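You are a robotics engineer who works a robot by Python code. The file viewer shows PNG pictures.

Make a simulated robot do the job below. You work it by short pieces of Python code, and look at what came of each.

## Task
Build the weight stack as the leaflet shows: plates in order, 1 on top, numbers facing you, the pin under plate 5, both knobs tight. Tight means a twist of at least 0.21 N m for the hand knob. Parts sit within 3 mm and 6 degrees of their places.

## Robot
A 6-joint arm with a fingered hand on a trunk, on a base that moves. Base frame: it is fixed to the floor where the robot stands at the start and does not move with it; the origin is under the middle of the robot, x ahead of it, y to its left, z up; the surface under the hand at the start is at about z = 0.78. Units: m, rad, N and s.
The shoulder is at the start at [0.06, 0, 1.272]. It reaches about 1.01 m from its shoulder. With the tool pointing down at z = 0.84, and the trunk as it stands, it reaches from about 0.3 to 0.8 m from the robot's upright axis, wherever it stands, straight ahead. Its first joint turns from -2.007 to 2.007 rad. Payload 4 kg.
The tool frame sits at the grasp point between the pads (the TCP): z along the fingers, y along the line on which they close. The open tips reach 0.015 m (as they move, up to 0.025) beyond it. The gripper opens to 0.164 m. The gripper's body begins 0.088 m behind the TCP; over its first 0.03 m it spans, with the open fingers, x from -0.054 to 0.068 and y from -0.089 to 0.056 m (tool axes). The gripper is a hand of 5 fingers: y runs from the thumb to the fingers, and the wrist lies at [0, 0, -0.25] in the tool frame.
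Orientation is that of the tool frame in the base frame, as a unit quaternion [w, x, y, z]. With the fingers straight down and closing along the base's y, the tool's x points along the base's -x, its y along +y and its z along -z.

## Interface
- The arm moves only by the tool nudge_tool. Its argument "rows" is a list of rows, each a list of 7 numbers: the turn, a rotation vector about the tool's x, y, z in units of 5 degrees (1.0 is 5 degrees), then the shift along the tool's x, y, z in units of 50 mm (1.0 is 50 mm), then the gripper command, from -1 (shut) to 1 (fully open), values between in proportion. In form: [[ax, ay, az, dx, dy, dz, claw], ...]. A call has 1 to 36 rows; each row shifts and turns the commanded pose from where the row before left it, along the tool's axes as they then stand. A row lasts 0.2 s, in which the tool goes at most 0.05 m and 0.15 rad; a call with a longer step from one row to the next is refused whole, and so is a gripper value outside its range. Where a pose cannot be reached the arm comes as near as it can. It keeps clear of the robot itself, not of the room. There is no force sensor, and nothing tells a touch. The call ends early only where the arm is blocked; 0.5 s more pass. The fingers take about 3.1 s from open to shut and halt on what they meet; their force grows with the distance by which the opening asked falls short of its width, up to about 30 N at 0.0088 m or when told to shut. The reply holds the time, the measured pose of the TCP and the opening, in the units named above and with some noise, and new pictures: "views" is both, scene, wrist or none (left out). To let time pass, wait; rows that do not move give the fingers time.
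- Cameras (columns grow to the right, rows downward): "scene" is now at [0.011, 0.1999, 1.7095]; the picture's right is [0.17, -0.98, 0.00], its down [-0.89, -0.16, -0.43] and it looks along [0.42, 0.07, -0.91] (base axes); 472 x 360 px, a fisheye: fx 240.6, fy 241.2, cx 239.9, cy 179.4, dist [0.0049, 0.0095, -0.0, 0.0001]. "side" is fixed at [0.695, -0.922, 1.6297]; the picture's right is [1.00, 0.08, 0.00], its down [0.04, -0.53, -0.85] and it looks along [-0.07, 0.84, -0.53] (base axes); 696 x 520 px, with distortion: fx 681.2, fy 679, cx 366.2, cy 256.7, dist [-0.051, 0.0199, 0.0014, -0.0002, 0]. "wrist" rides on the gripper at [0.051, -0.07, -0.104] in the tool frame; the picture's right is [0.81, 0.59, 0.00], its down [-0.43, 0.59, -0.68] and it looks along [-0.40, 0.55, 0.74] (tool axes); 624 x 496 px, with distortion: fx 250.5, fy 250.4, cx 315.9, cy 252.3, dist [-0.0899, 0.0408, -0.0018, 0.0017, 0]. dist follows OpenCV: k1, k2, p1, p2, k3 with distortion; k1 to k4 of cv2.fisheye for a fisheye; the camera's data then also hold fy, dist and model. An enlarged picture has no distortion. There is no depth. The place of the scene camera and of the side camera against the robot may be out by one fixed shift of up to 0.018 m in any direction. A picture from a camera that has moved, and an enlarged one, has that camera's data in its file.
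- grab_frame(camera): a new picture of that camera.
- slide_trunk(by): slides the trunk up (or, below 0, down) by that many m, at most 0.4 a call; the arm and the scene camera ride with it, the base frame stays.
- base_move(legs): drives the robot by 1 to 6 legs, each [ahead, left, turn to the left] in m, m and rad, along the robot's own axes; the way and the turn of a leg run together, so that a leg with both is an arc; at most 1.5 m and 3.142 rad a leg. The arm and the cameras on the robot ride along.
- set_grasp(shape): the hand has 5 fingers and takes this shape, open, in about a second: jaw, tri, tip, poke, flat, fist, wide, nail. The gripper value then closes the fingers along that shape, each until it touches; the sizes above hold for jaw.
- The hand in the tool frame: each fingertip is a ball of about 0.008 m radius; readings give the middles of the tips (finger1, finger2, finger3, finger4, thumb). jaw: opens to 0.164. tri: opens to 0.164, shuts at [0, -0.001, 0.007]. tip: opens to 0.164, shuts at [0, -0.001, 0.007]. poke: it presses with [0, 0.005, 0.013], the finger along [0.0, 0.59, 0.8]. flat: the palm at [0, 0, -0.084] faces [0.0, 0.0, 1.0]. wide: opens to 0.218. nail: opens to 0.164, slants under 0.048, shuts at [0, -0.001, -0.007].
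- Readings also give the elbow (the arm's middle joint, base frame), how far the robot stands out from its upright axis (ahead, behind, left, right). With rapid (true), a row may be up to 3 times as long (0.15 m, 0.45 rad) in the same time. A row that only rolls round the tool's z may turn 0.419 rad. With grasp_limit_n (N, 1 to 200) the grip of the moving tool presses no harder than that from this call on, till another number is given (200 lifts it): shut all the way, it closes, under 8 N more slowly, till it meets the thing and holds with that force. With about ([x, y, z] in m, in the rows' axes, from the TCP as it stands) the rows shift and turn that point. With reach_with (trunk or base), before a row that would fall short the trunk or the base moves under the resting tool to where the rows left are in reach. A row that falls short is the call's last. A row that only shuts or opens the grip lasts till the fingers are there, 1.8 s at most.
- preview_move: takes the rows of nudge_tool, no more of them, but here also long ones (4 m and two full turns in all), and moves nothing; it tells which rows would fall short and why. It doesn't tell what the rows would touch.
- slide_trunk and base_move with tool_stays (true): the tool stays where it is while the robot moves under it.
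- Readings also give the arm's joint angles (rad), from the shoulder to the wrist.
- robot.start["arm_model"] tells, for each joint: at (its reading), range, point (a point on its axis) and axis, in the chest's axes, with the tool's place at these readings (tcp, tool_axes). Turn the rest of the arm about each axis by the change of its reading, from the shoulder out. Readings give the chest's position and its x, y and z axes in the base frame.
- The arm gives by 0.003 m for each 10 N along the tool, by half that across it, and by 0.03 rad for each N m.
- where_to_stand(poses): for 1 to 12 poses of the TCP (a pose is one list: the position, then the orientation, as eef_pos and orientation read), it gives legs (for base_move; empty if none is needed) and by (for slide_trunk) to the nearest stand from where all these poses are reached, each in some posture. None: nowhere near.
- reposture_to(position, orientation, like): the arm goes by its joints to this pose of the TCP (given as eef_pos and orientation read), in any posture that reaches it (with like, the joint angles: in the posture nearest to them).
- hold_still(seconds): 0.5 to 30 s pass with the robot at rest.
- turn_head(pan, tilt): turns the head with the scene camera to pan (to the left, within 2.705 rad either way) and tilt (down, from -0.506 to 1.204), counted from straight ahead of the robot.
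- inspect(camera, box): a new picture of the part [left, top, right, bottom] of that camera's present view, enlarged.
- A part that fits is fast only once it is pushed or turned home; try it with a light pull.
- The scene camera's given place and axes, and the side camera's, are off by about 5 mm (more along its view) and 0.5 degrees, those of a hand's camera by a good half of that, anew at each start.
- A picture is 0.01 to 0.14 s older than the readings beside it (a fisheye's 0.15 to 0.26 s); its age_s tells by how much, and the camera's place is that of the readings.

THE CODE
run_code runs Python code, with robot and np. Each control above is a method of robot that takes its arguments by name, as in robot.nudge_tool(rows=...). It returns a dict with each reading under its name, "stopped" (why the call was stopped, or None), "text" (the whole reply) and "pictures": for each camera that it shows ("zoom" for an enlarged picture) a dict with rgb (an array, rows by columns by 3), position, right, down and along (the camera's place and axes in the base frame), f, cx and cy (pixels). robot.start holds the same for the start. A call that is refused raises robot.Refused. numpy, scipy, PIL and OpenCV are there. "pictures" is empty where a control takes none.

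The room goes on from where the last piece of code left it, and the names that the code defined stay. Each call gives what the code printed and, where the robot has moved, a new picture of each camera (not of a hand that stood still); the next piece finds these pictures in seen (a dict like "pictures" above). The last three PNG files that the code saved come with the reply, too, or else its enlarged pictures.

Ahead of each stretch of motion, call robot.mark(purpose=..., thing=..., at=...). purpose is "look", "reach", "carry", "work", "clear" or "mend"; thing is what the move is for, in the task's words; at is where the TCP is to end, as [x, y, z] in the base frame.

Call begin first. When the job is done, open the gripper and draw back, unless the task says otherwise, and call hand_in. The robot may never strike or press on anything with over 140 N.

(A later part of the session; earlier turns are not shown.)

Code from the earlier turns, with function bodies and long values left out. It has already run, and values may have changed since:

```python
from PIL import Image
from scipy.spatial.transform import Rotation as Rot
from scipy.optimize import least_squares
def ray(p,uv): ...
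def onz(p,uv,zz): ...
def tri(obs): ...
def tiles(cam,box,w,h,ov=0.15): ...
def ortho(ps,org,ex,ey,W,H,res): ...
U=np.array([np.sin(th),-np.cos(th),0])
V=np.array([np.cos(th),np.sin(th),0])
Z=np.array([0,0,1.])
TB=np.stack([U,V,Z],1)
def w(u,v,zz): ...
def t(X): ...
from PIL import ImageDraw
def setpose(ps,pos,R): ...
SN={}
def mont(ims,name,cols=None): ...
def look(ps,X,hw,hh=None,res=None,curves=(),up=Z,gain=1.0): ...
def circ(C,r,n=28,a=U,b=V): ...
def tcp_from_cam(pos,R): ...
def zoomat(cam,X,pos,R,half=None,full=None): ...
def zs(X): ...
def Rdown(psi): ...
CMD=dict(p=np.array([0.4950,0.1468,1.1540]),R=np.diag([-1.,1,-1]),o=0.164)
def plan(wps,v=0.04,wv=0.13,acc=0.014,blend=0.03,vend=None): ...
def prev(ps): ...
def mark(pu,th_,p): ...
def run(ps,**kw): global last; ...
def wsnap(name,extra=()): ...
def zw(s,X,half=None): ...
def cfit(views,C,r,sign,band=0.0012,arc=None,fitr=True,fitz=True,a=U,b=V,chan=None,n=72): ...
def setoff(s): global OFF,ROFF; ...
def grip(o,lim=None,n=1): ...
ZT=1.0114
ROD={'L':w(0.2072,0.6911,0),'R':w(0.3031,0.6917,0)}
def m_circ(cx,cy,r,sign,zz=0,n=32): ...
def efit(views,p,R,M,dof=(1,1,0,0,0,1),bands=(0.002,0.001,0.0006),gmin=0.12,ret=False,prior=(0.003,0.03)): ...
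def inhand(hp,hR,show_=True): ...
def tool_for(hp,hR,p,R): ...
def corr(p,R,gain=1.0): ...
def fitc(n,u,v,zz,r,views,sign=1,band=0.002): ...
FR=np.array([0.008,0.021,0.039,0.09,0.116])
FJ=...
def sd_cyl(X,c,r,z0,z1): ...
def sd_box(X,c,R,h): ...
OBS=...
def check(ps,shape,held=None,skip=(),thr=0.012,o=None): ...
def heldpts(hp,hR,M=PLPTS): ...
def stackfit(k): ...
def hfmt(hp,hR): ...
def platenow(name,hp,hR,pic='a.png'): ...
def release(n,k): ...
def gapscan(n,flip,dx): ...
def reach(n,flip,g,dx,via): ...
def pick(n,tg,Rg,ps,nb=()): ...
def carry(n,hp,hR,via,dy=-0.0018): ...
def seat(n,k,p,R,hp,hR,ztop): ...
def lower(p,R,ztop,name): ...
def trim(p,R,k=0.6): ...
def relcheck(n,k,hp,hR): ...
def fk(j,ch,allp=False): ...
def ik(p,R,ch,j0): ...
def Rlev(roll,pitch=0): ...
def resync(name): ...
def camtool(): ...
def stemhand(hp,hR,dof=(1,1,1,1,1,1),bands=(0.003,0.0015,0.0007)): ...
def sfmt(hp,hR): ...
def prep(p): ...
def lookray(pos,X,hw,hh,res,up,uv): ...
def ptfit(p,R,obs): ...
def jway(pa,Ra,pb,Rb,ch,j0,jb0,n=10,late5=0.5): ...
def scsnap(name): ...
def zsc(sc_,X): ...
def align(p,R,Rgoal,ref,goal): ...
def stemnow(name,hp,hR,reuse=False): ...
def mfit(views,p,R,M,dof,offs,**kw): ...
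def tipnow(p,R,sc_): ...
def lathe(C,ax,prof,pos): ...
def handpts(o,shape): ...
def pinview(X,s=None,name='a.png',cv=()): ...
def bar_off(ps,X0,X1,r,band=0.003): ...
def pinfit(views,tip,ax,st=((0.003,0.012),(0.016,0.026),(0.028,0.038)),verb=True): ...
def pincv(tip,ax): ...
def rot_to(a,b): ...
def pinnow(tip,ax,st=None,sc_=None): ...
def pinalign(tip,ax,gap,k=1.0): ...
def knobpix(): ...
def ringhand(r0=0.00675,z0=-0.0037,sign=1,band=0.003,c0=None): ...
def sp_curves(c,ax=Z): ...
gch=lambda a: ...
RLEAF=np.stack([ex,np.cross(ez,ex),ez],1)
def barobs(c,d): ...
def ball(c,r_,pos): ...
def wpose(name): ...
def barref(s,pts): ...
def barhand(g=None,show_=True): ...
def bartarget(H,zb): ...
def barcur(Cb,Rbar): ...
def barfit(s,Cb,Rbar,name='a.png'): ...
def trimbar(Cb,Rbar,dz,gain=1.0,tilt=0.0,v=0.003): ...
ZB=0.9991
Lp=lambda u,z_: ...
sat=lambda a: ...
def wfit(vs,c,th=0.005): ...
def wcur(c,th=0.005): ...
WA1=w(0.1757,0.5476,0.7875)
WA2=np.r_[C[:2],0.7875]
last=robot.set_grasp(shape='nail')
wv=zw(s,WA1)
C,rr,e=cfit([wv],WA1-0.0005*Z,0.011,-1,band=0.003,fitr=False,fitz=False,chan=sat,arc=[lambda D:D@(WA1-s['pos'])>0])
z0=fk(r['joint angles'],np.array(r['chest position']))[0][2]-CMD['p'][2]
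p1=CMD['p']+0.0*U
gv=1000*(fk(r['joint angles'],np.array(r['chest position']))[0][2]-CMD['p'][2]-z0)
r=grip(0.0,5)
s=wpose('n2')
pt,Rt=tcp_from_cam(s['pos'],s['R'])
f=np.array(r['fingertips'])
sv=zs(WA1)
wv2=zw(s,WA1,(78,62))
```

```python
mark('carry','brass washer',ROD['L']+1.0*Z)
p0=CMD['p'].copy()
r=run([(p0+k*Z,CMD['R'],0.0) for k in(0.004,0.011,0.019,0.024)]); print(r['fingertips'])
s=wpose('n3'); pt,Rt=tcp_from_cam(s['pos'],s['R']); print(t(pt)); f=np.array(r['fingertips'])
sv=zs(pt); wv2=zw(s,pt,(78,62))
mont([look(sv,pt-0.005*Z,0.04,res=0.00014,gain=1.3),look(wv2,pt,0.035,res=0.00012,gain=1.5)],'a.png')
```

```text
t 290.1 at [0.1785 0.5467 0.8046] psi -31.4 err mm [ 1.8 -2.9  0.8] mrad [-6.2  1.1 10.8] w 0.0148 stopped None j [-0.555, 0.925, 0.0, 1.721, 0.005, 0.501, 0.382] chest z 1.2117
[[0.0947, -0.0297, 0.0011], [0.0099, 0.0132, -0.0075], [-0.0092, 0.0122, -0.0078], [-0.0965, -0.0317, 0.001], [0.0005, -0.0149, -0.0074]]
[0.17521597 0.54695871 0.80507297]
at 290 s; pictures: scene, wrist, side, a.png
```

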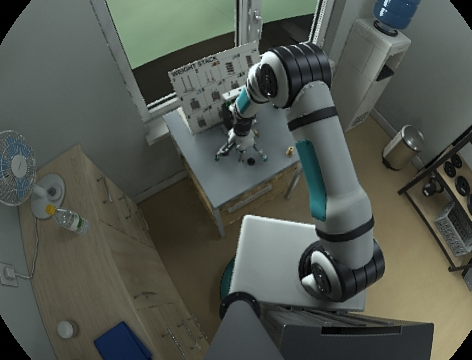

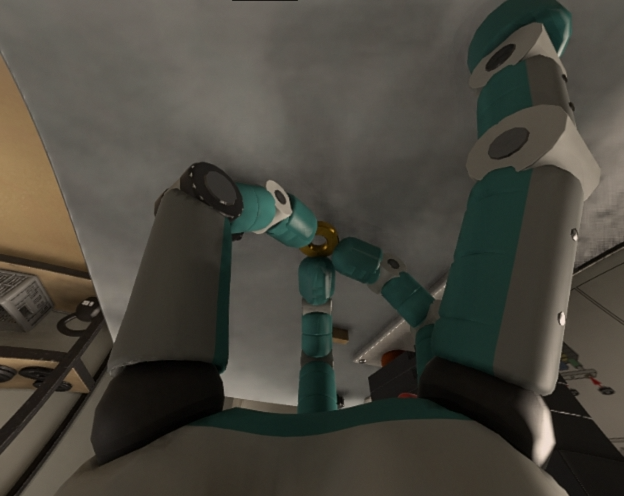

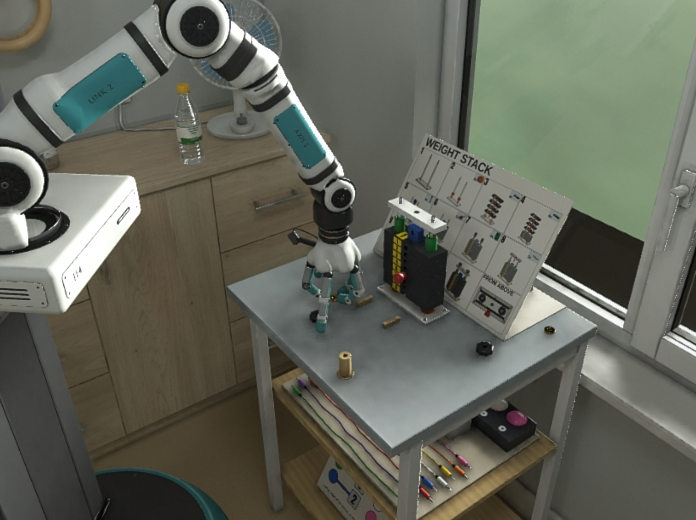

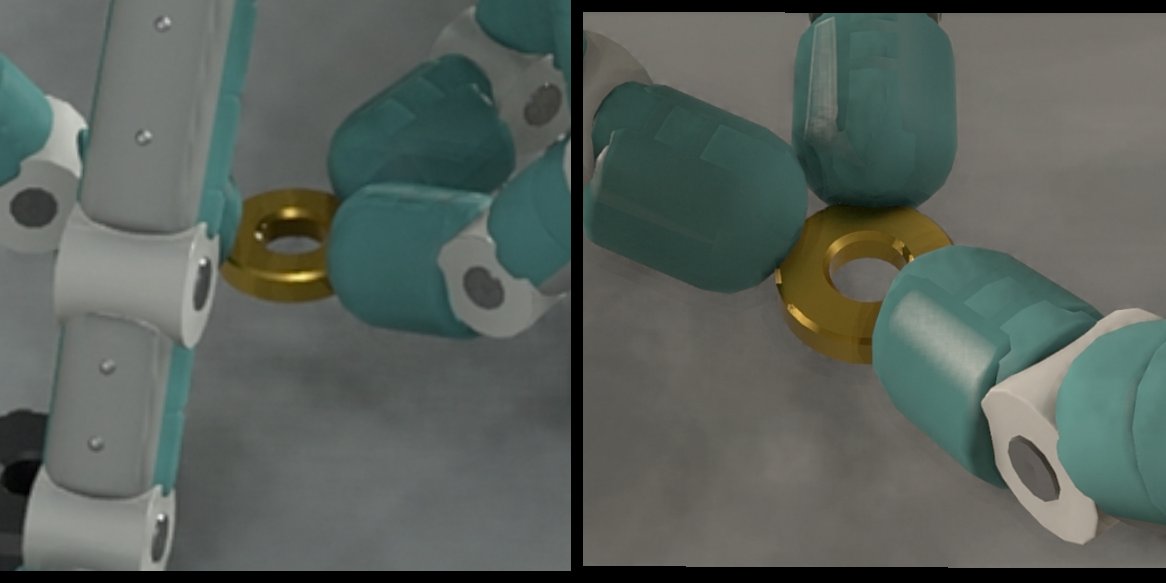

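```python
Rw=Rdown(-54); WH=np.array([0.0,0.001,-0.0045])
ph=ROD['L']+(ZT+0.0065)*Z-Rw@np.array([WH[0],WH[1],0.0005])-w(-0.0008,-0.001,0.0013)
Rc=Rot.from_rotvec(-w(-0.003,0.003,0)).as_matrix()@Rw
p0=CMD['p'].copy()
ps=plan([(p0+0.1*Z,None,None,0.03),(w(0.18,0.575,1.04),Rdown(-45),None,0.035),(ph+0.022*Z,Rc,None,0.03),(ph,Rc,None,0.01)],blend=0.025,acc=0.01)
print(prev(ps)); o=check(ps,'nail',o=0.016,thr=0.02)
r=run(ps); print(r['fingertips'])
s=wsnap('n4'); setoff(s); pt,Rt=tcp_from_cam(s['pos'],s['R'])
c=pt+Rt@WH; sv=zs(c); wv=zw(s,c)
def wc2(c,R_=np.eye(3),a=U,b=V): return [circ(c,0.0051,20),circ(c-0.0007*Z,0.0044,20),circ(c,0.0104,36),circ(c-0.0044*Z,0.011,36)]
mont([look(v_,c-0.004*Z,0.02,gain=1.4,curves=cu) for cu in((),wc2(c)+[circ(ROD['L']+ZT*Z,0.003,12)]) for v_ in(sv,wv)],'a.png',2)
```

```text
every row is in reach
fingertips at the last pose, as now bent (base frame): [[0.649, 0.397, 1.016], [0.672, 0.305, 1.026], [0.668, 0.287, 1.026], [0.605, 0.211, 1.017], [0.643, 0.302, 1.025]]
16 rows; near: {'k1': (0.0196, 'f5', 0), 'table': (0.0103, 'f2', 0), 'stick2': (0.0199, 'f2', 0), 'rodL': (0.0037, 'f5', 15), 'bar': (0.0045, 'f5', 15)}
t 293.8 at [0.2075 0.6915 1.0177] psi -54.0 err mm [0.3 0.  0.6] mrad [-1.1  0.9  0.8] w 0.0146 stopped None j [-0.546, 0.869, 0.0, 1.148, 0.0, 1.121, 0.768] chest z 1.2117
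[[0.0979, -0.0321, 0.0], [0.0104, 0.0128, -0.0072], [-0.0086, 0.0121, -0.0081], [-0.0975, -0.0315, 0.0004], [0.0005, -0.0149, -0.0074]]
n4 n 15 res 0.04 tcp [0.2059 0.691  1.0182] -cmd mm [-1.31 -0.51  1.09] mrad [-2.1  2.1  3.3]
OFF [-1.31 -0.51  1.09] [-2.1  2.1  3.3]
at 294 s; pictures: scene, wrist, side, a.png
```

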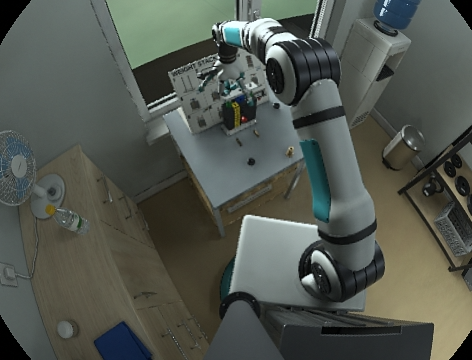

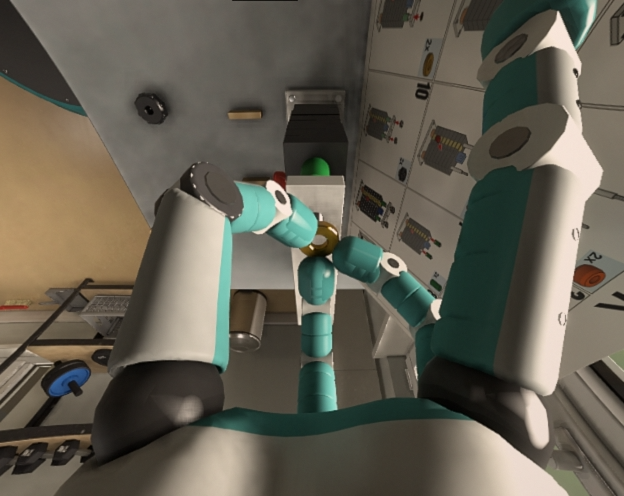

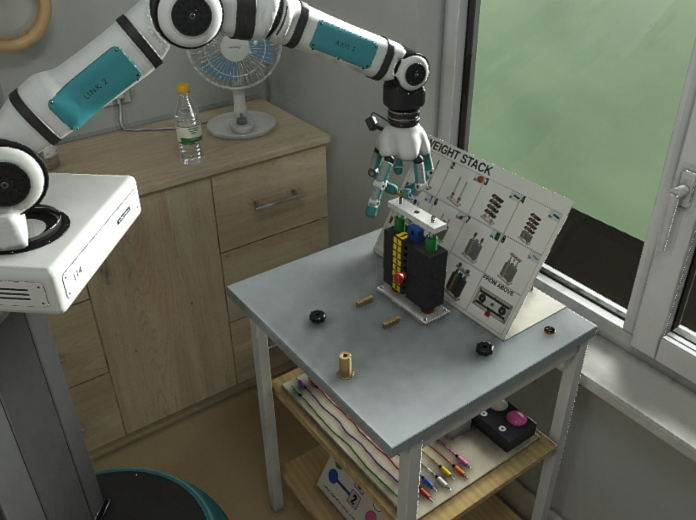

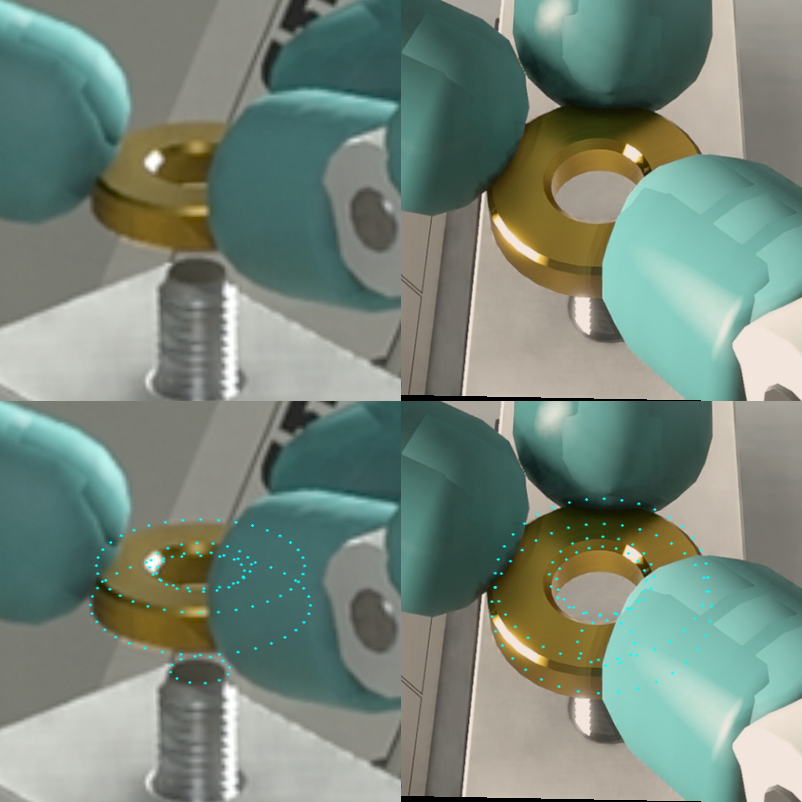

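```python
def arcsel(M,R_,pos,c,far,lim=0.0):
    N=M[:,3:6]@R_.T; d=(c-pos)*[1,1,0]; d/=np.linalg.norm(d); k=N@d
    return M[k>lim] if far else M[k<-lim]
def washfit(views,c,name='a.png',extra=()):
    R_=TB.copy()
    for it in range(2):
        rays=[]
        for v_ in views:
            pos=v_[0]['position']
            M=np.vstack([arcsel(m_circ(0,0,0.0051,0,n=48),R_,pos,c,False,0.1),arcsel(m_circ(0,0,0.0044,0,zz=-0.0043,n=48),R_,pos,c,True,0.5),arcsel(m_circ(0,0,0.011,0,zz=-0.0043,n=96),R_,pos,c,False,-0.1),arcsel(m_circ(0,0,0.0104,0,zz=0,n=96),R_,pos,c,True,0.3)])
            _,_,O=efit([v_],c,R_,M,dof=(1,1,0,0,0,0),bands=(0.0009 if it==0 else 0.0005,),ret=True)
            k=O[:,0].astype(int); n=np.cross(O[:,4:7],M[k,6:9]@R_.T); n/=np.linalg.norm(n,axis=1)[:,None]
            rays.append(np.c_[n,((O[:,1:4]-M[k,:3]@R_.T)*n).sum(1)])
        A=np.vstack(rays); so=least_squares(lambda x:(A[:,:3]@(c+x)-A[:,3])*1e4,np.zeros(3),loss='cauchy',x_scale=1e-3); c=c+so.x
    print('n',[len(a) for a in rays],'res',np.round(np.median(abs(so.fun))/10,3))
    mont([look(v_,c-0.004*Z,0.018,gain=1.4,curves=wc2(c)+list(extra)) for v_ in views],name)
    return c
cw=washfit([sv,wv],c+w(-0.0005,0.0003,-0.0003),extra=[circ(ROD['L']+ZT*Z,0.003,12)])
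print(np.round(1000*t(cw-ROD['L']),2),'tool',np.round(1000*Rt.T@(cw-pt),2))
C,rr,e=cfit([sv],ROD['L']+ZT*Z,0.003,0,band=0.0008,fitr=False,fitz=False); print('tip',np.round(1000*t(C-ROD['L']),2))
```

```text
n [37, 65] res 0.105
[-8.20000e-01  7.80000e-01  1.02259e+03] tool [ 0.41  0.93 -4.4 ]
tip [ 5.8000e-01 -8.7000e-01  1.0114e+03]
at 294 s; pictures: a.png
```

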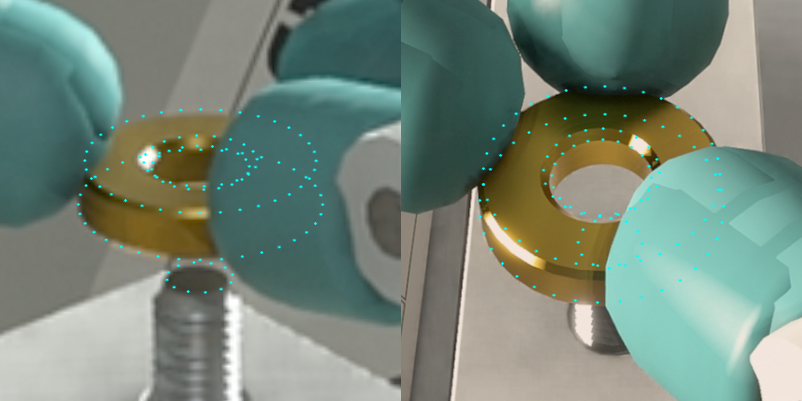

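```python
WH=Rt.T@(cw-pt)
p1=CMD['p']+0.0005*U-0.0007*V
r=run(plan([(p1-0.005*Z,None,None,0.003)],acc=0.003))
s=wsnap('n5'); setoff(s); pt,Rt=tcp_from_cam(s['pos'],s['R'])
c=pt+Rt@WH; sv=zs(c); wv=zw(s,c)
cw=washfit([sv,wv],c,extra=[circ(ROD['L']+ZT*Z,0.003,12),circ(ROD['L']+ZB*Z,0.004,16)])
print(np.round(1000*t(c-ROD['L']),2),np.round(1000*t(cw-ROD['L']),2),'tool',np.round(1000*Rt.T@(cw-pt),2))
```

```text
t 294.8 at [0.2089 0.6892 1.0118] psi -54.0 err mm [ 1.2 -1.6 -0.3] mrad [-1.1  0.9  0.8] w 0.0146 stopped None j [-0.546, 0.869, 0.0, 1.162, 0.0, 1.107, 0.766] chest z 1.2117
n5 n 15 res 0.04 tcp [0.2063 0.6892 1.0128] -cmd mm [-1.35 -1.63  0.68] mrad [-2.   2.1  3.4]
OFF [-1.35 -1.63  0.68] [-2.   2.1  3.4]
n [35, 58] res 0.083
[-3.50000e-01 -1.04000e+00  1.01718e+03] [-1.7000e-01 -1.1000e+00  1.0171e+03] tool [ 0.25  1.04 -4.32]
at 295 s; pictures: scene, wrist, side, a.png
```

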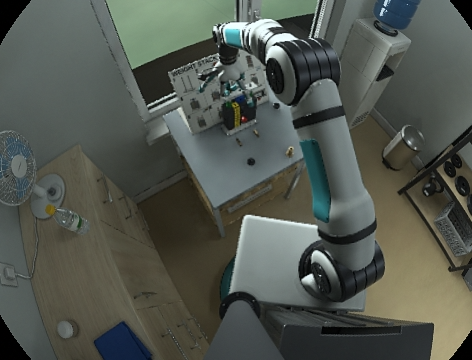

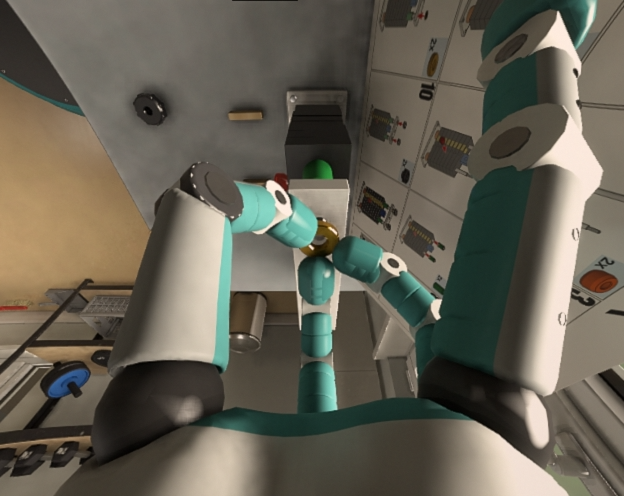

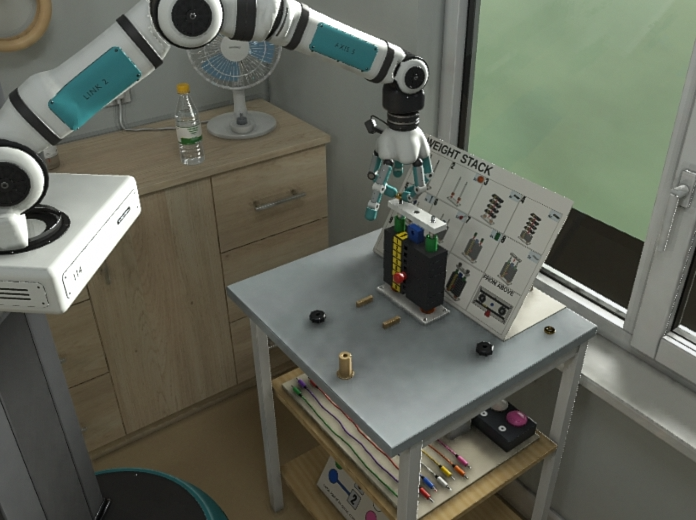

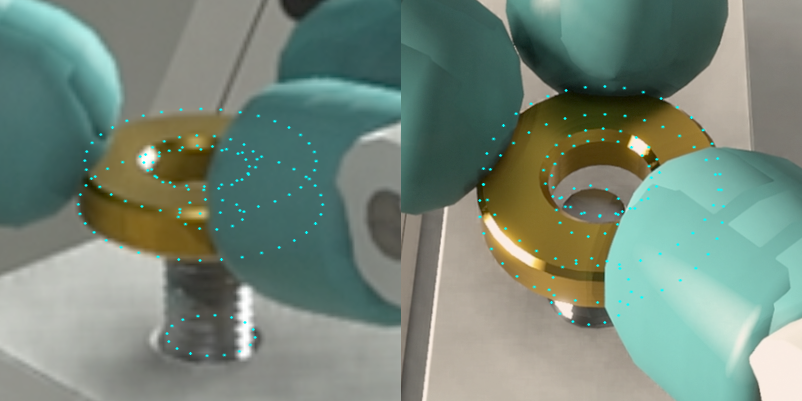

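```python
p1=CMD['p']+0.0001*U+0.0008*V
r=run([(p1-k*Z,CMD['R'],0.0) for k in(0.0,0.0005,0.0015,0.003,0.0045)])
s=wsnap('n6'); setoff(s); pt,Rt=tcp_from_cam(s['pos'],s['R'])
c=pt+Rt@WH; sv=zs(c); wv=zw(s,c)
cw=washfit([sv,wv],c,extra=[circ(ROD['L']+ZT*Z,0.003,12),circ(ROD['L']+ZB*Z,0.004,16)])
print(np.round(1000*t(c-ROD['L']),2),np.round(1000*t(cw-ROD['L']),2),'tool',np.round(1000*Rt.T@(cw-pt),2))
```

```text
t 296.2 at [0.2096 0.6903 1.0089] psi -54.0 err mm [ 1.8 -1.3  1.3] mrad [-1.1  0.9  0.8] w 0.0146 stopped None j [-0.545, 0.881, 0.0, 1.154, 0.0, 1.105, 0.766] chest z 1.2117
n6 n 15 res 0.04 tcp [0.207  0.6908 1.0088] -cmd mm [-0.78 -0.86  1.18] mrad [-2.6  2.6  3.3]
OFF [-0.78 -0.86  1.18] [-2.6  2.6  3.3]
n [32, 57] res 0.088
[3.20000e-01 5.40000e-01 1.01318e+03] [6.00000e-01 3.60000e-01 1.01311e+03] tool [ 0.11  1.05 -4.33]
at 296 s; pictures: scene, wrist, side, a.png
```

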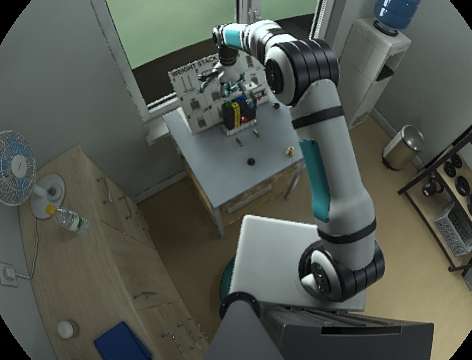

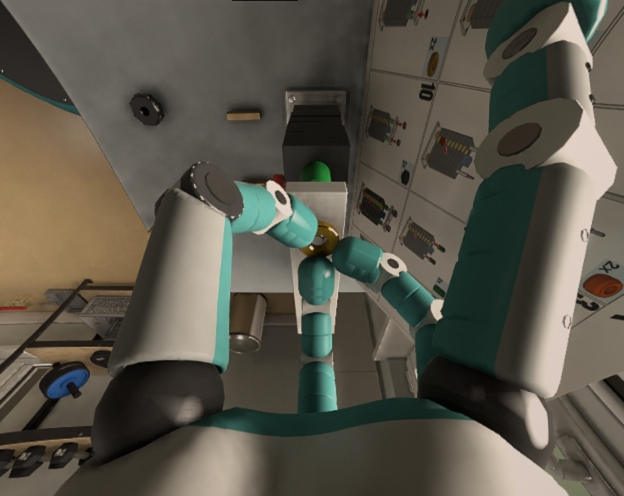

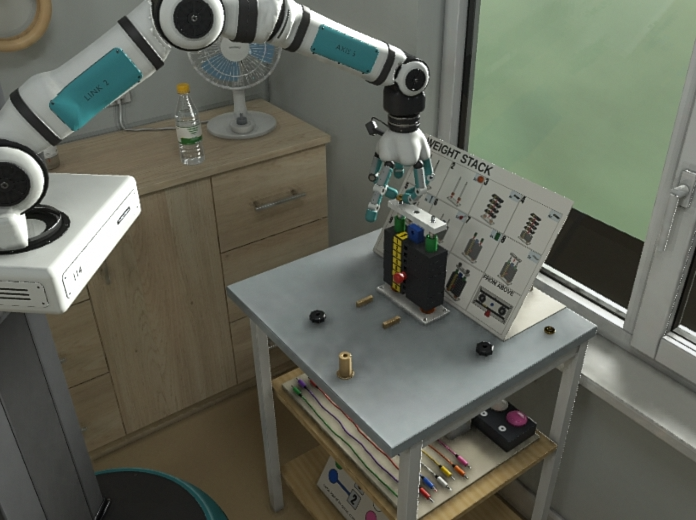

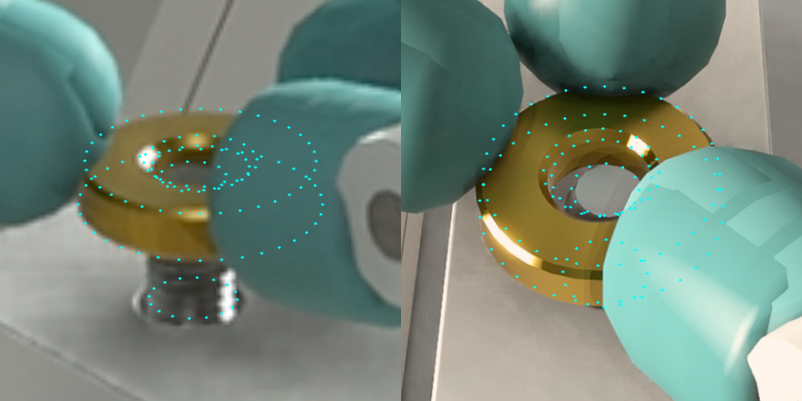

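```python
p1=CMD['p']-0.0003*U-0.0002*V
r=run([(p1-k*Z,CMD['R'],0.0) for k in(0.002,0.005,0.0072,0.0083)])
mark('clear','brass washer',p1+0.04*Z)
r=grip(0.032,200)
s=wsnap('n7'); setoff(s); pt,Rt=tcp_from_cam(s['pos'],s['R'])
c=ROD['L']+(ZB+0.0047)*Z; sv=zs(c); wv=zw(s,c)
cw=washfit([sv,wv],c,extra=[circ(ROD['L']+ZT*Z,0.003,12)])
print(np.round(1000*t(cw-ROD['L']),2))
```

```text
t 297.5 at [0.209  0.691  0.9999] psi -54.0 err mm [ 1.5 -0.4  0.6] mrad [-1.1  0.9  0.8] w 0.0146 stopped None j [-0.545, 0.89, 0.0, 1.157, 0.0, 1.089, 0.766] chest z 1.2117
t 298.9 at [0.2091 0.6909 0.9997] psi -54.0 err mm [ 1.6 -0.5  0.4] mrad [-1.1  0.9  0.8] w 0.0315 stopped None j [-0.545, 0.89, 0.0, 1.157, 0.0, 1.089, 0.766] chest z 1.2117
[[0.1118, -0.0373, -0.0113], [0.0145, 0.0192, -0.0067], [-0.0146, 0.0187, -0.0074], [-0.1119, -0.0372, -0.0101], [0.0002, -0.0243, -0.0075]]
n7 n 17 res 0.04 tcp [0.2068 0.6906 1.0001] -cmd mm [-0.65 -0.83  0.77] mrad [-2.1  2.3  3.4]
OFF [-0.65 -0.83  0.77] [-2.1  2.3  3.4]
n [58, 97] res 0.093
[ 3.00000e-02 -0.00000e+00  1.00406e+03]
at 299 s; pictures: scene, wrist, side, a.png
```

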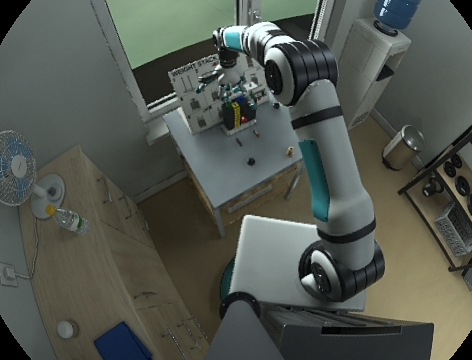

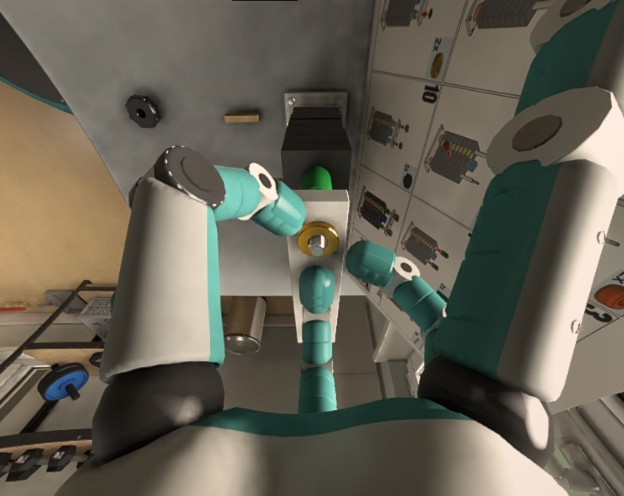

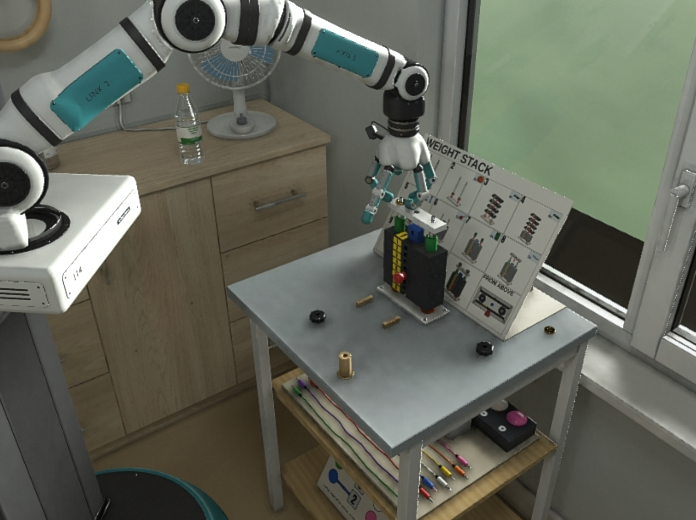

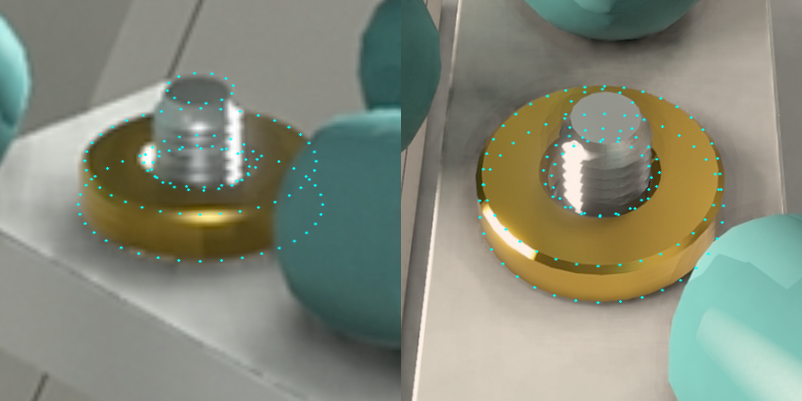

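```python
OBS['waL']=lambda X:np.hypot(np.maximum(np.linalg.norm(X[:,:2]-ROD['L'][:2],axis=1)-0.011,0),np.maximum(abs(X[:,2]-1.0015)-0.0025,0))
sc_=scsnap('n7s')
zc=setpose([robot.inspect(camera='scene',box=[250,30,360,140])['pictures']['zoom']],sc_['pos'],sc_['R'])
zz_=setpose([robot.inspect(camera='side',box=[480,230,696,400])['pictures']['zoom']],SN['side']['pos'],SN['side']['R'])
Image.fromarray(zc[0]['rgb']).resize((944,944)).save('a.png'); Image.fromarray(zz_[0]['rgb']).save('b.png'); print(zc[0]['rgb'].shape,zz_[0]['rgb'].shape, last['stands out'],last['trunk travel left (down, up)'],last['robot x, y, heading'])
```

```text
n7s 26 6.0978924013999576e-05
(472, 472, 3) (517, 696, 3) [0.715, 0.34, 0.483, 0.319] [-0.74, 0.25] [0.023, -0.055, 0.003]
at 299 s; pictures: a.png, b.png
```

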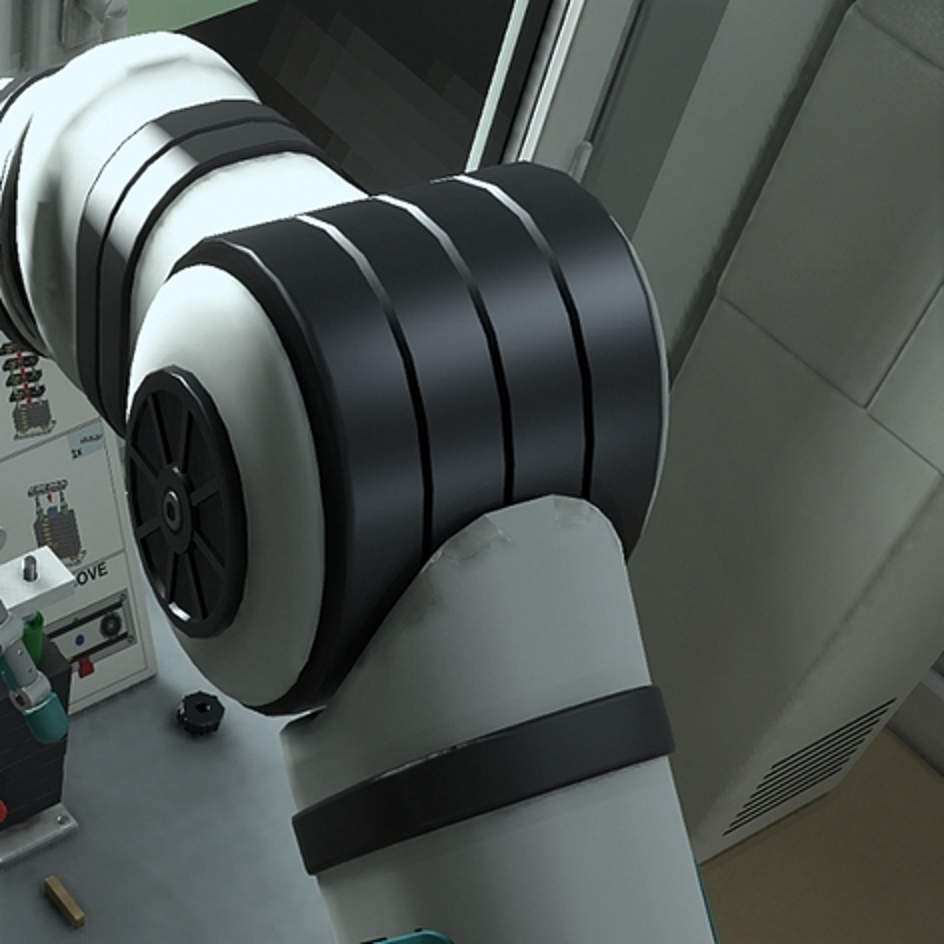

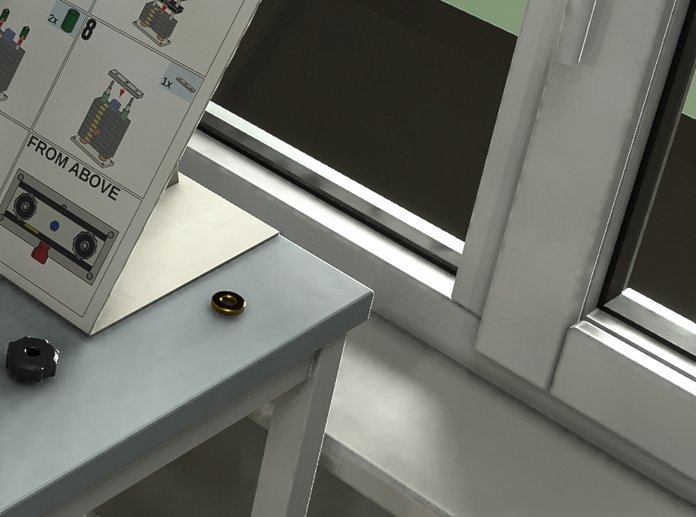

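```python
sb=SN['b2s']; fb=setpose([sb['full']],sb['pos'],sb['R'])[0]
im=Image.fromarray(fb['rgb'][0:130,230:400]).resize((170*6,130*6),Image.BICUBIC); im.save('a.png')
# side rays: sill front edge, sill/frame joint
for nm,uv in(('sill front',(330,432)),('sill front2',(440,503)),('frame foot',(385,322)),('frame foot2',(600,452)),('table corner',(372,293)),('handle end',(572,63))):
    d=ray(zz_[0],np.array([uv]))[0]; p=zz_[0]['position']
    print(nm,[np.round(t(p+d*(v_-t(p)[1])/(d@V)),3).tolist() for v_ in(0.93,1.0,1.05,1.1)])
```

```text
sill front [[0.541, 0.93, 0.662], [0.499, 1.0, 0.595], [0.47, 1.05, 0.547], [0.441, 1.1, 0.499]]
sill front2 [[0.631, 0.93, 0.664], [0.596, 1.0, 0.597], [0.571, 1.05, 0.55], [0.546, 1.1, 0.502]]
frame foot [[0.562, 0.93, 0.774], [0.522, 1.0, 0.715], [0.494, 1.05, 0.673], [0.465, 1.1, 0.63]]
frame foot2 [[0.72, 0.93, 0.775], [0.691, 1.0, 0.716], [0.671, 1.05, 0.674], [0.65, 1.1, 0.632]]
table corner [[0.548, 0.93, 0.789], [0.507, 1.0, 0.731], [0.478, 1.05, 0.69], [0.449, 1.1, 0.649]]
handle end [[0.637, 0.93, 1.014], [0.603, 1.0, 0.971], [0.578, 1.05, 0.941], [0.554, 1.1, 0.911]]
at 299 s; pictures: a.png
```

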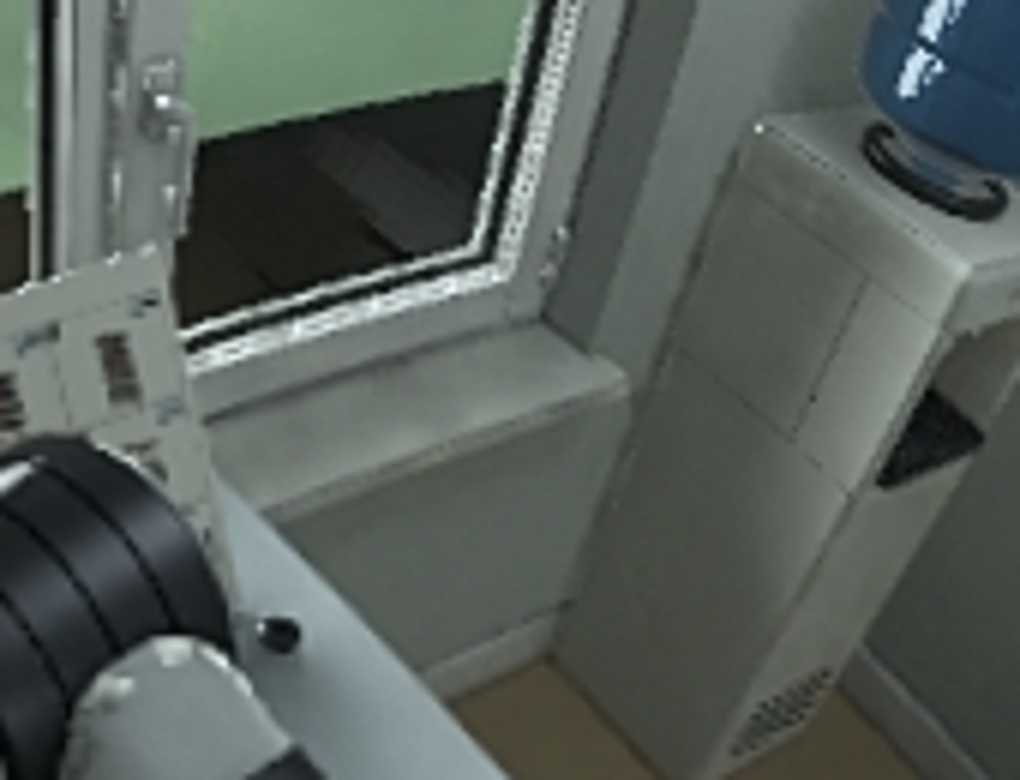

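```python
def line2(uvs,uvc):
    A=[];b=[]
    for p,uv in((zz_[0],uvs),(fb,(230+uvc[0]/6-0.42,uvc[1]/6-0.42))):
        d=t(ray(p,np.array([uv]))[0]); o=t(p['position']); n=np.array([d[2],-d[1]]); A.append(n); b.append(n@o[1:])
    return np.round(np.linalg.solve(A,b),3)
print('sill front V,z',line2((440,503),(400,462)),'frame foot',line2((600,452),(350,378)))
X,e=tri([(zz_[0],np.array([[572,63]])),(fb,np.array([[230+180/6,235/6]]))]); print('handle end',np.round(t(X),3),e)
print('floor/wall', np.round(t(onz(fb,np.array([[230+550/6,655/6]]),0.0)[0]),3),'dispenser', np.round(t(onz(fb,np.array([[230+700/6,775/6]]),0.0)[0]),3))
for uv in((180,180),(165,188)): print('strut',np.round(t(onz(zz_[0],np.array([uv]),0.785)[0]),3))
print('base plate corner',np.round(t(onz(zz_[0],np.array([[280,232]]),0.7855)[0]),4),np.round(t(onz(zz_[0],np.array([[91,332]]),0.7855)[0]),4),'table corner',np.round(t(onz(zz_[0],np.array([[372,293]]),0.7825)[0]),4))
```

```text
sill front V,z [0.952 0.643] frame foot [1.149 0.591]
handle end [0.585 1.037 0.948] [0.0008615942803920217, 0.0008615942803918354]
floor/wall [1.359 1.006 0.   ] dispenser [1.421 0.705 0.   ]
strut [0.379 0.932 0.785]
strut [0.379 0.916 0.785]
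base plate corner [0.4635 0.9397 0.7855] [0.4626 0.7527 0.7855] table corner [0.5429 0.9383 0.7825]
at 299 s; pictures: none, as the robot has not moved
```

```python
_hp=handpts
def handpts(o,shape):
    if shape!='nail' or o>0.05: return _hp(o,shape)
    P0,tag0=_hp(0.03,'jaw'); k=[i for i,g in enumerate(tag0) if g[0]!='f']; P=list(P0[k]); tag=[tag0[i] for i in k]
    for i,hd in enumerate((-18,54,126,198,270)):
        e=np.array([np.cos(np.radians(hd)),np.sin(np.radians(hd)),0]); Js=[]
        if i in(0,3):
            for r_ in(0.117,0.10):
                a=[np.interp(r_,FR,FJ[:,c]) for c in range(5)]; Js.append([(0.043,-0.088),(a[0],a[1]),(a[2],a[3]),(r_,a[4]-0.001)])
        else:
            r_=o/2+0.009; dj=np.array([r_+0.0205,-0.009]); b=np.array([0.043,-0.088]); L=np.linalg.norm(dj-b); a=(0.047**2-0.036**2+L*L)/(2*L); u_=(dj-b)/L
            mj=b+a*u_+np.sqrt(max(0.047**2-a*a,0))*np.array([u_[1],-u_[0]]); Js.append([b,mj,dj,(r_,-0.0075)])
        for J in Js:
            for k in range(3):
                for f in np.linspace(0,1,6):
                    rr,zz=np.array(J[k])*(1-f)+np.array(J[k+1])*f; P.append(np.r_[e*rr+[0,0,zz],0.0105-(0.0025*f if k==2 else 0)]); tag.append('f%d'%(i+1))
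    return np.array(P),tag
OBS['leaflet']=lambda X:sd_box(X,w(0.2543,0.7428+0.075+0.001,0.7825+0.130),RLEAF,np.array([0.2091,0.0015,0.151]))
OBS['leafbase']=lambda X:sd_box(X,w(0.2543,0.843,0.784),TB,np.array([0.2091,0.097,0.0015]))
OBS['window']=lambda X:1.02-X@V
def clr(p,R_,o,keys=('leaflet','leafbase','k2','window')):
    P,tag=handpts(o,'nail'); X=p+P[:,:3]@R_.T; out={}
    for k in keys:
        d=OBS[k](X)-P[:,3]; j=d.argmin(); out[k]=(round(1000*d[j],1),tag[j])
    return out
print(np.round(t(WA2),4))
for psi in(69,87,105):
  for dl,tl in((0,0),(0.006,0),(0.012,0),(0.006,2),(0.009,2),(0.012,1),(0.012,2),(0.0,5),(0.005,4)):
    hd=np.radians(15); e=np.cos(hd)*U+np.sin(hd)*V
    R_=Rot.from_rotvec(np.radians(tl)*np.cross(Z,e)).as_matrix()@Rdown(psi); p=np.r_[WA2[:2],0.782]+dl*e
    print(psi,dl,tl,clr(p,R_,0.046 if dl>0.007 else 0.036))
```

```text
[0.4949 0.8486 0.7875]
69 0 0 {'leaflet': (np.float64(-7.8), 'body'), 'leafbase': (np.float64(-5.0), 'f2'), 'k2': (np.float64(18.5), 'f1'), 'window': (np.float64(72.5), 'f4')}
69 0.006 0 {'leaflet': (np.float64(-2.3), 'body'), 'leafbase': (np.float64(-5.0), 'f2'), 'k2': (np.float64(23.1), 'f1'), 'window': (np.float64(70.9), 'f4')}
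69 0.012 0 {'leaflet': (np.float64(3.5), 'body'), 'leafbase': (np.float64(-5.0), 'f2'), 'k2': (np.float64(28.0), 'f1'), 'window': (np.float64(69.4), 'f4')}
69 0.006 2 {'leaflet': (np.float64(3.2), 'body'), 'leafbase': (np.float64(-3.3), 'f2'), 'k2': (np.float64(23.4), 'f1'), 'window': (np.float64(70.9), 'f4')}
69 0.009 2 {'leaflet': (np.float64(5.5), 'body'), 'leafbase': (np.float64(-3.2), 'f2'), 'k2': (np.float64(25.8), 'f1'), 'window': (np.float64(70.1), 'f4')}
69 0.012 1 {'leaflet': (np.float64(6.6), 'body'), 'leafbase': (np.float64(-4.1), 'f2'), 'k2': (np.float64(28.1), 'f1'), 'window': (np.float64(69.3), 'f4')}
69 0.012 2 {'leaflet': (np.float64(7.9), 'body'), 'leafbase': (np.float64(-3.2), 'f2'), 'k2': (np.float64(28.3), 'f1'), 'window': (np.float64(69.3), 'f4')}
69 0.0 5 {'leaflet': (np.float64(2.4), 'body'), 'leafbase': (np.float64(-1.4), 'f2'), 'k2': (np.float64(19.2), 'f1'), 'window': (np.float64(72.4), 'f4')}
69 0.005 4 {'leaflet': (np.float64(4.9), 'body'), 'leafbase': (np.float64(-1.9), 'f2'), 'k2': (np.float64(22.9), 'f1'), 'window': (np.float64(71.1), 'f4')}
87 0 0 {'leaflet': (np.float64(-7.4), 'body'), 'leafbase': (np.float64(-5.0), 'f2'), 'k2': (np.float64(47.3), 'f1'), 'window': (np.float64(54.2), 'f4')}
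87 0.006 0 {'leaflet': (np.float64(-2.3), 'body'), 'leafbase': (np.float64(-5.0), 'f2'), 'k2': (np.float64(53.0), 'f1'), 'window': (np.float64(52.6), 'f4')}
87 0.012 0 {'leaflet': (np.float64(3.4), 'body'), 'leafbase': (np.float64(-5.0), 'f2'), 'k2': (np.float64(58.7), 'f1'), 'window': (np.float64(51.1), 'f4')}
87 0.006 2 {'leaflet': (np.float64(2.9), 'body'), 'leafbase': (np.float64(-4.0), 'f3'), 'k2': (np.float64(53.3), 'f1'), 'window': (np.float64(52.5), 'f4')}
87 0.009 2 {'leaflet': (np.float64(5.4), 'body'), 'leafbase': (np.float64(-3.9), 'f3'), 'k2': (np.float64(56.2), 'f1'), 'window': (np.float64(51.8), 'f4')}
87 0.012 1 {'leaflet': (np.float64(6.6), 'body'), 'leafbase': (np.float64(-4.1), 'f2'), 'k2': (np.float64(58.9), 'f1'), 'window': (np.float64(51.0), 'f4')}
87 0.012 2 {'leaflet': (np.float64(8.0), 'body'), 'leafbase': (np.float64(-3.4), 'f3'), 'k2': (np.float64(59.1), 'f1'), 'window': (np.float64(51.0), 'f4')}
87 0.0 5 {'leaflet': (np.float64(2.1), 'body'), 'leafbase': (np.float64(-2.6), 'f3'), 'k2': (np.float64(48.1), 'f1'), 'window': (np.float64(54.0), 'f4')}
87 0.005 4 {'leaflet': (np.float64(4.9), 'body'), 'leafbase': (np.float64(-3.1), 'f3'), 'k2': (np.float64(52.7), 'f1'), 'window': (np.float64(52.8), 'f4')}
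105 0 0 {'leaflet': (np.float64(-7.2), 'body'), 'leafbase': (np.float64(-5.0), 'f3'), 'k2': (np.float64(82.0), 'f1'), 'window': (np.float64(46.6), 'f4')}
105 0.006 0 {'leaflet': (np.float64(-2.1), 'body'), 'leafbase': (np.float64(-5.0), 'f3'), 'k2': (np.float64(85.9), 'f2'), 'window': (np.float64(45.0), 'f4')}
105 0.012 0 {'leaflet': (np.float64(3.4), 'body'), 'leafbase': (np.float64(-5.0), 'f3'), 'k2': (np.float64(85.6), 'f2'), 'window': (np.float64(43.5), 'f4')}
105 0.006 2 {'leaflet': (np.float64(3.0), 'body'), 'leafbase': (np.float64(-3.7), 'f3'), 'k2': (np.float64(86.6), 'f2'), 'window': (np.float64(44.9), 'f4')}
105 0.009 2 {'leaflet': (np.float64(5.7), 'body'), 'leafbase': (np.float64(-3.5), 'f3'), 'k2': (np.float64(85.3), 'f2'), 'window': (np.float64(44.2), 'f4')}
105 0.012 1 {'leaflet': (np.float64(6.6), 'body'), 'leafbase': (np.float64(-4.3), 'f3'), 'k2': (np.float64(85.9), 'f2'), 'window': (np.float64(43.4), 'f4')}
105 0.012 2 {'leaflet': (np.float64(8.4), 'body'), 'leafbase': (np.float64(-3.5), 'f3'), 'k2': (np.float64(86.2), 'f2'), 'window': (np.float64(43.4), 'f4')}
105 0.0 5 {'leaflet': (np.float64(2.3), 'body'), 'leafbase': (np.float64(-1.9), 'f3'), 'k2': (np.float64(83.6), 'f1'), 'window': (np.float64(46.4), 'f4')}
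105 0.005 4 {'leaflet': (np.float64(5.2), 'body'), 'leafbase': (np.float64(-2.4), 'f3'), 'k2': (np.float64(87.0), 'f2'), 'window': (np.float64(45.1), 'f4')}
at 299 s; pictures: none, as the robot has not moved
```

```python
Xp=w(0.4634,0.85,0.784); sv=zoomat('side',Xp,SN['side']['pos'],SN['side']['R'],(40,30))
cur=[np.array([w(0.4634,v_,z_) for v_ in np.linspace(0.80,0.9,21)]) for z_ in(0.7825,0.7855)]
a=look(sv,Xp+0.012*U,0.035,res=0.0001,curves=cur+wcur(WA2,0.0047))
# finger f3 in its own plane, from the side camera; f2 and thumb from the wrist camera
f=np.array(last['fingertips']); svh=zs(pt+0.02*Z); wvh=setpose(tiles('wrist',[200,140,480,360],104,83),s['pos'],s['R'])
ims=[]
for i,hd,vw_ in((2,126,svh),(1,54,wvh),(4,270,wvh)):
    e=Rt@np.array([np.cos(np.radians(hd)),np.sin(np.radians(hd)),0]); n=np.cross(e,Z); n*=np.sign(n@(vw_[0]['position']-pt))
    res_=0.00015; O=pt+0.0085*n+0.06*Z
    im=Image.fromarray(ortho(vw_,O,e,-Z,int(0.075/res_),int(0.075/res_),res_)); d=ImageDraw.Draw(im)
    for x in np.arange(0,0.075,0.01):
        for z_ in np.arange(-0.06,0.015,0.01): d.ellipse([x/res_-1,(z_+0.06)/res_-1,x/res_+1,(z_+0.06)/res_+1],fill='yellow')
    ims.append(im); print(np.hypot(*f[i,:2]),f[i,2])
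Image.fromarray(a).save('a.png'); mont(ims,'b.png')
```

```text
0.023724459951703854 -0.0074
0.02406013300046365 -0.0067
0.024300823031329615 -0.0075
at 299 s; pictures: a.png, b.png
```

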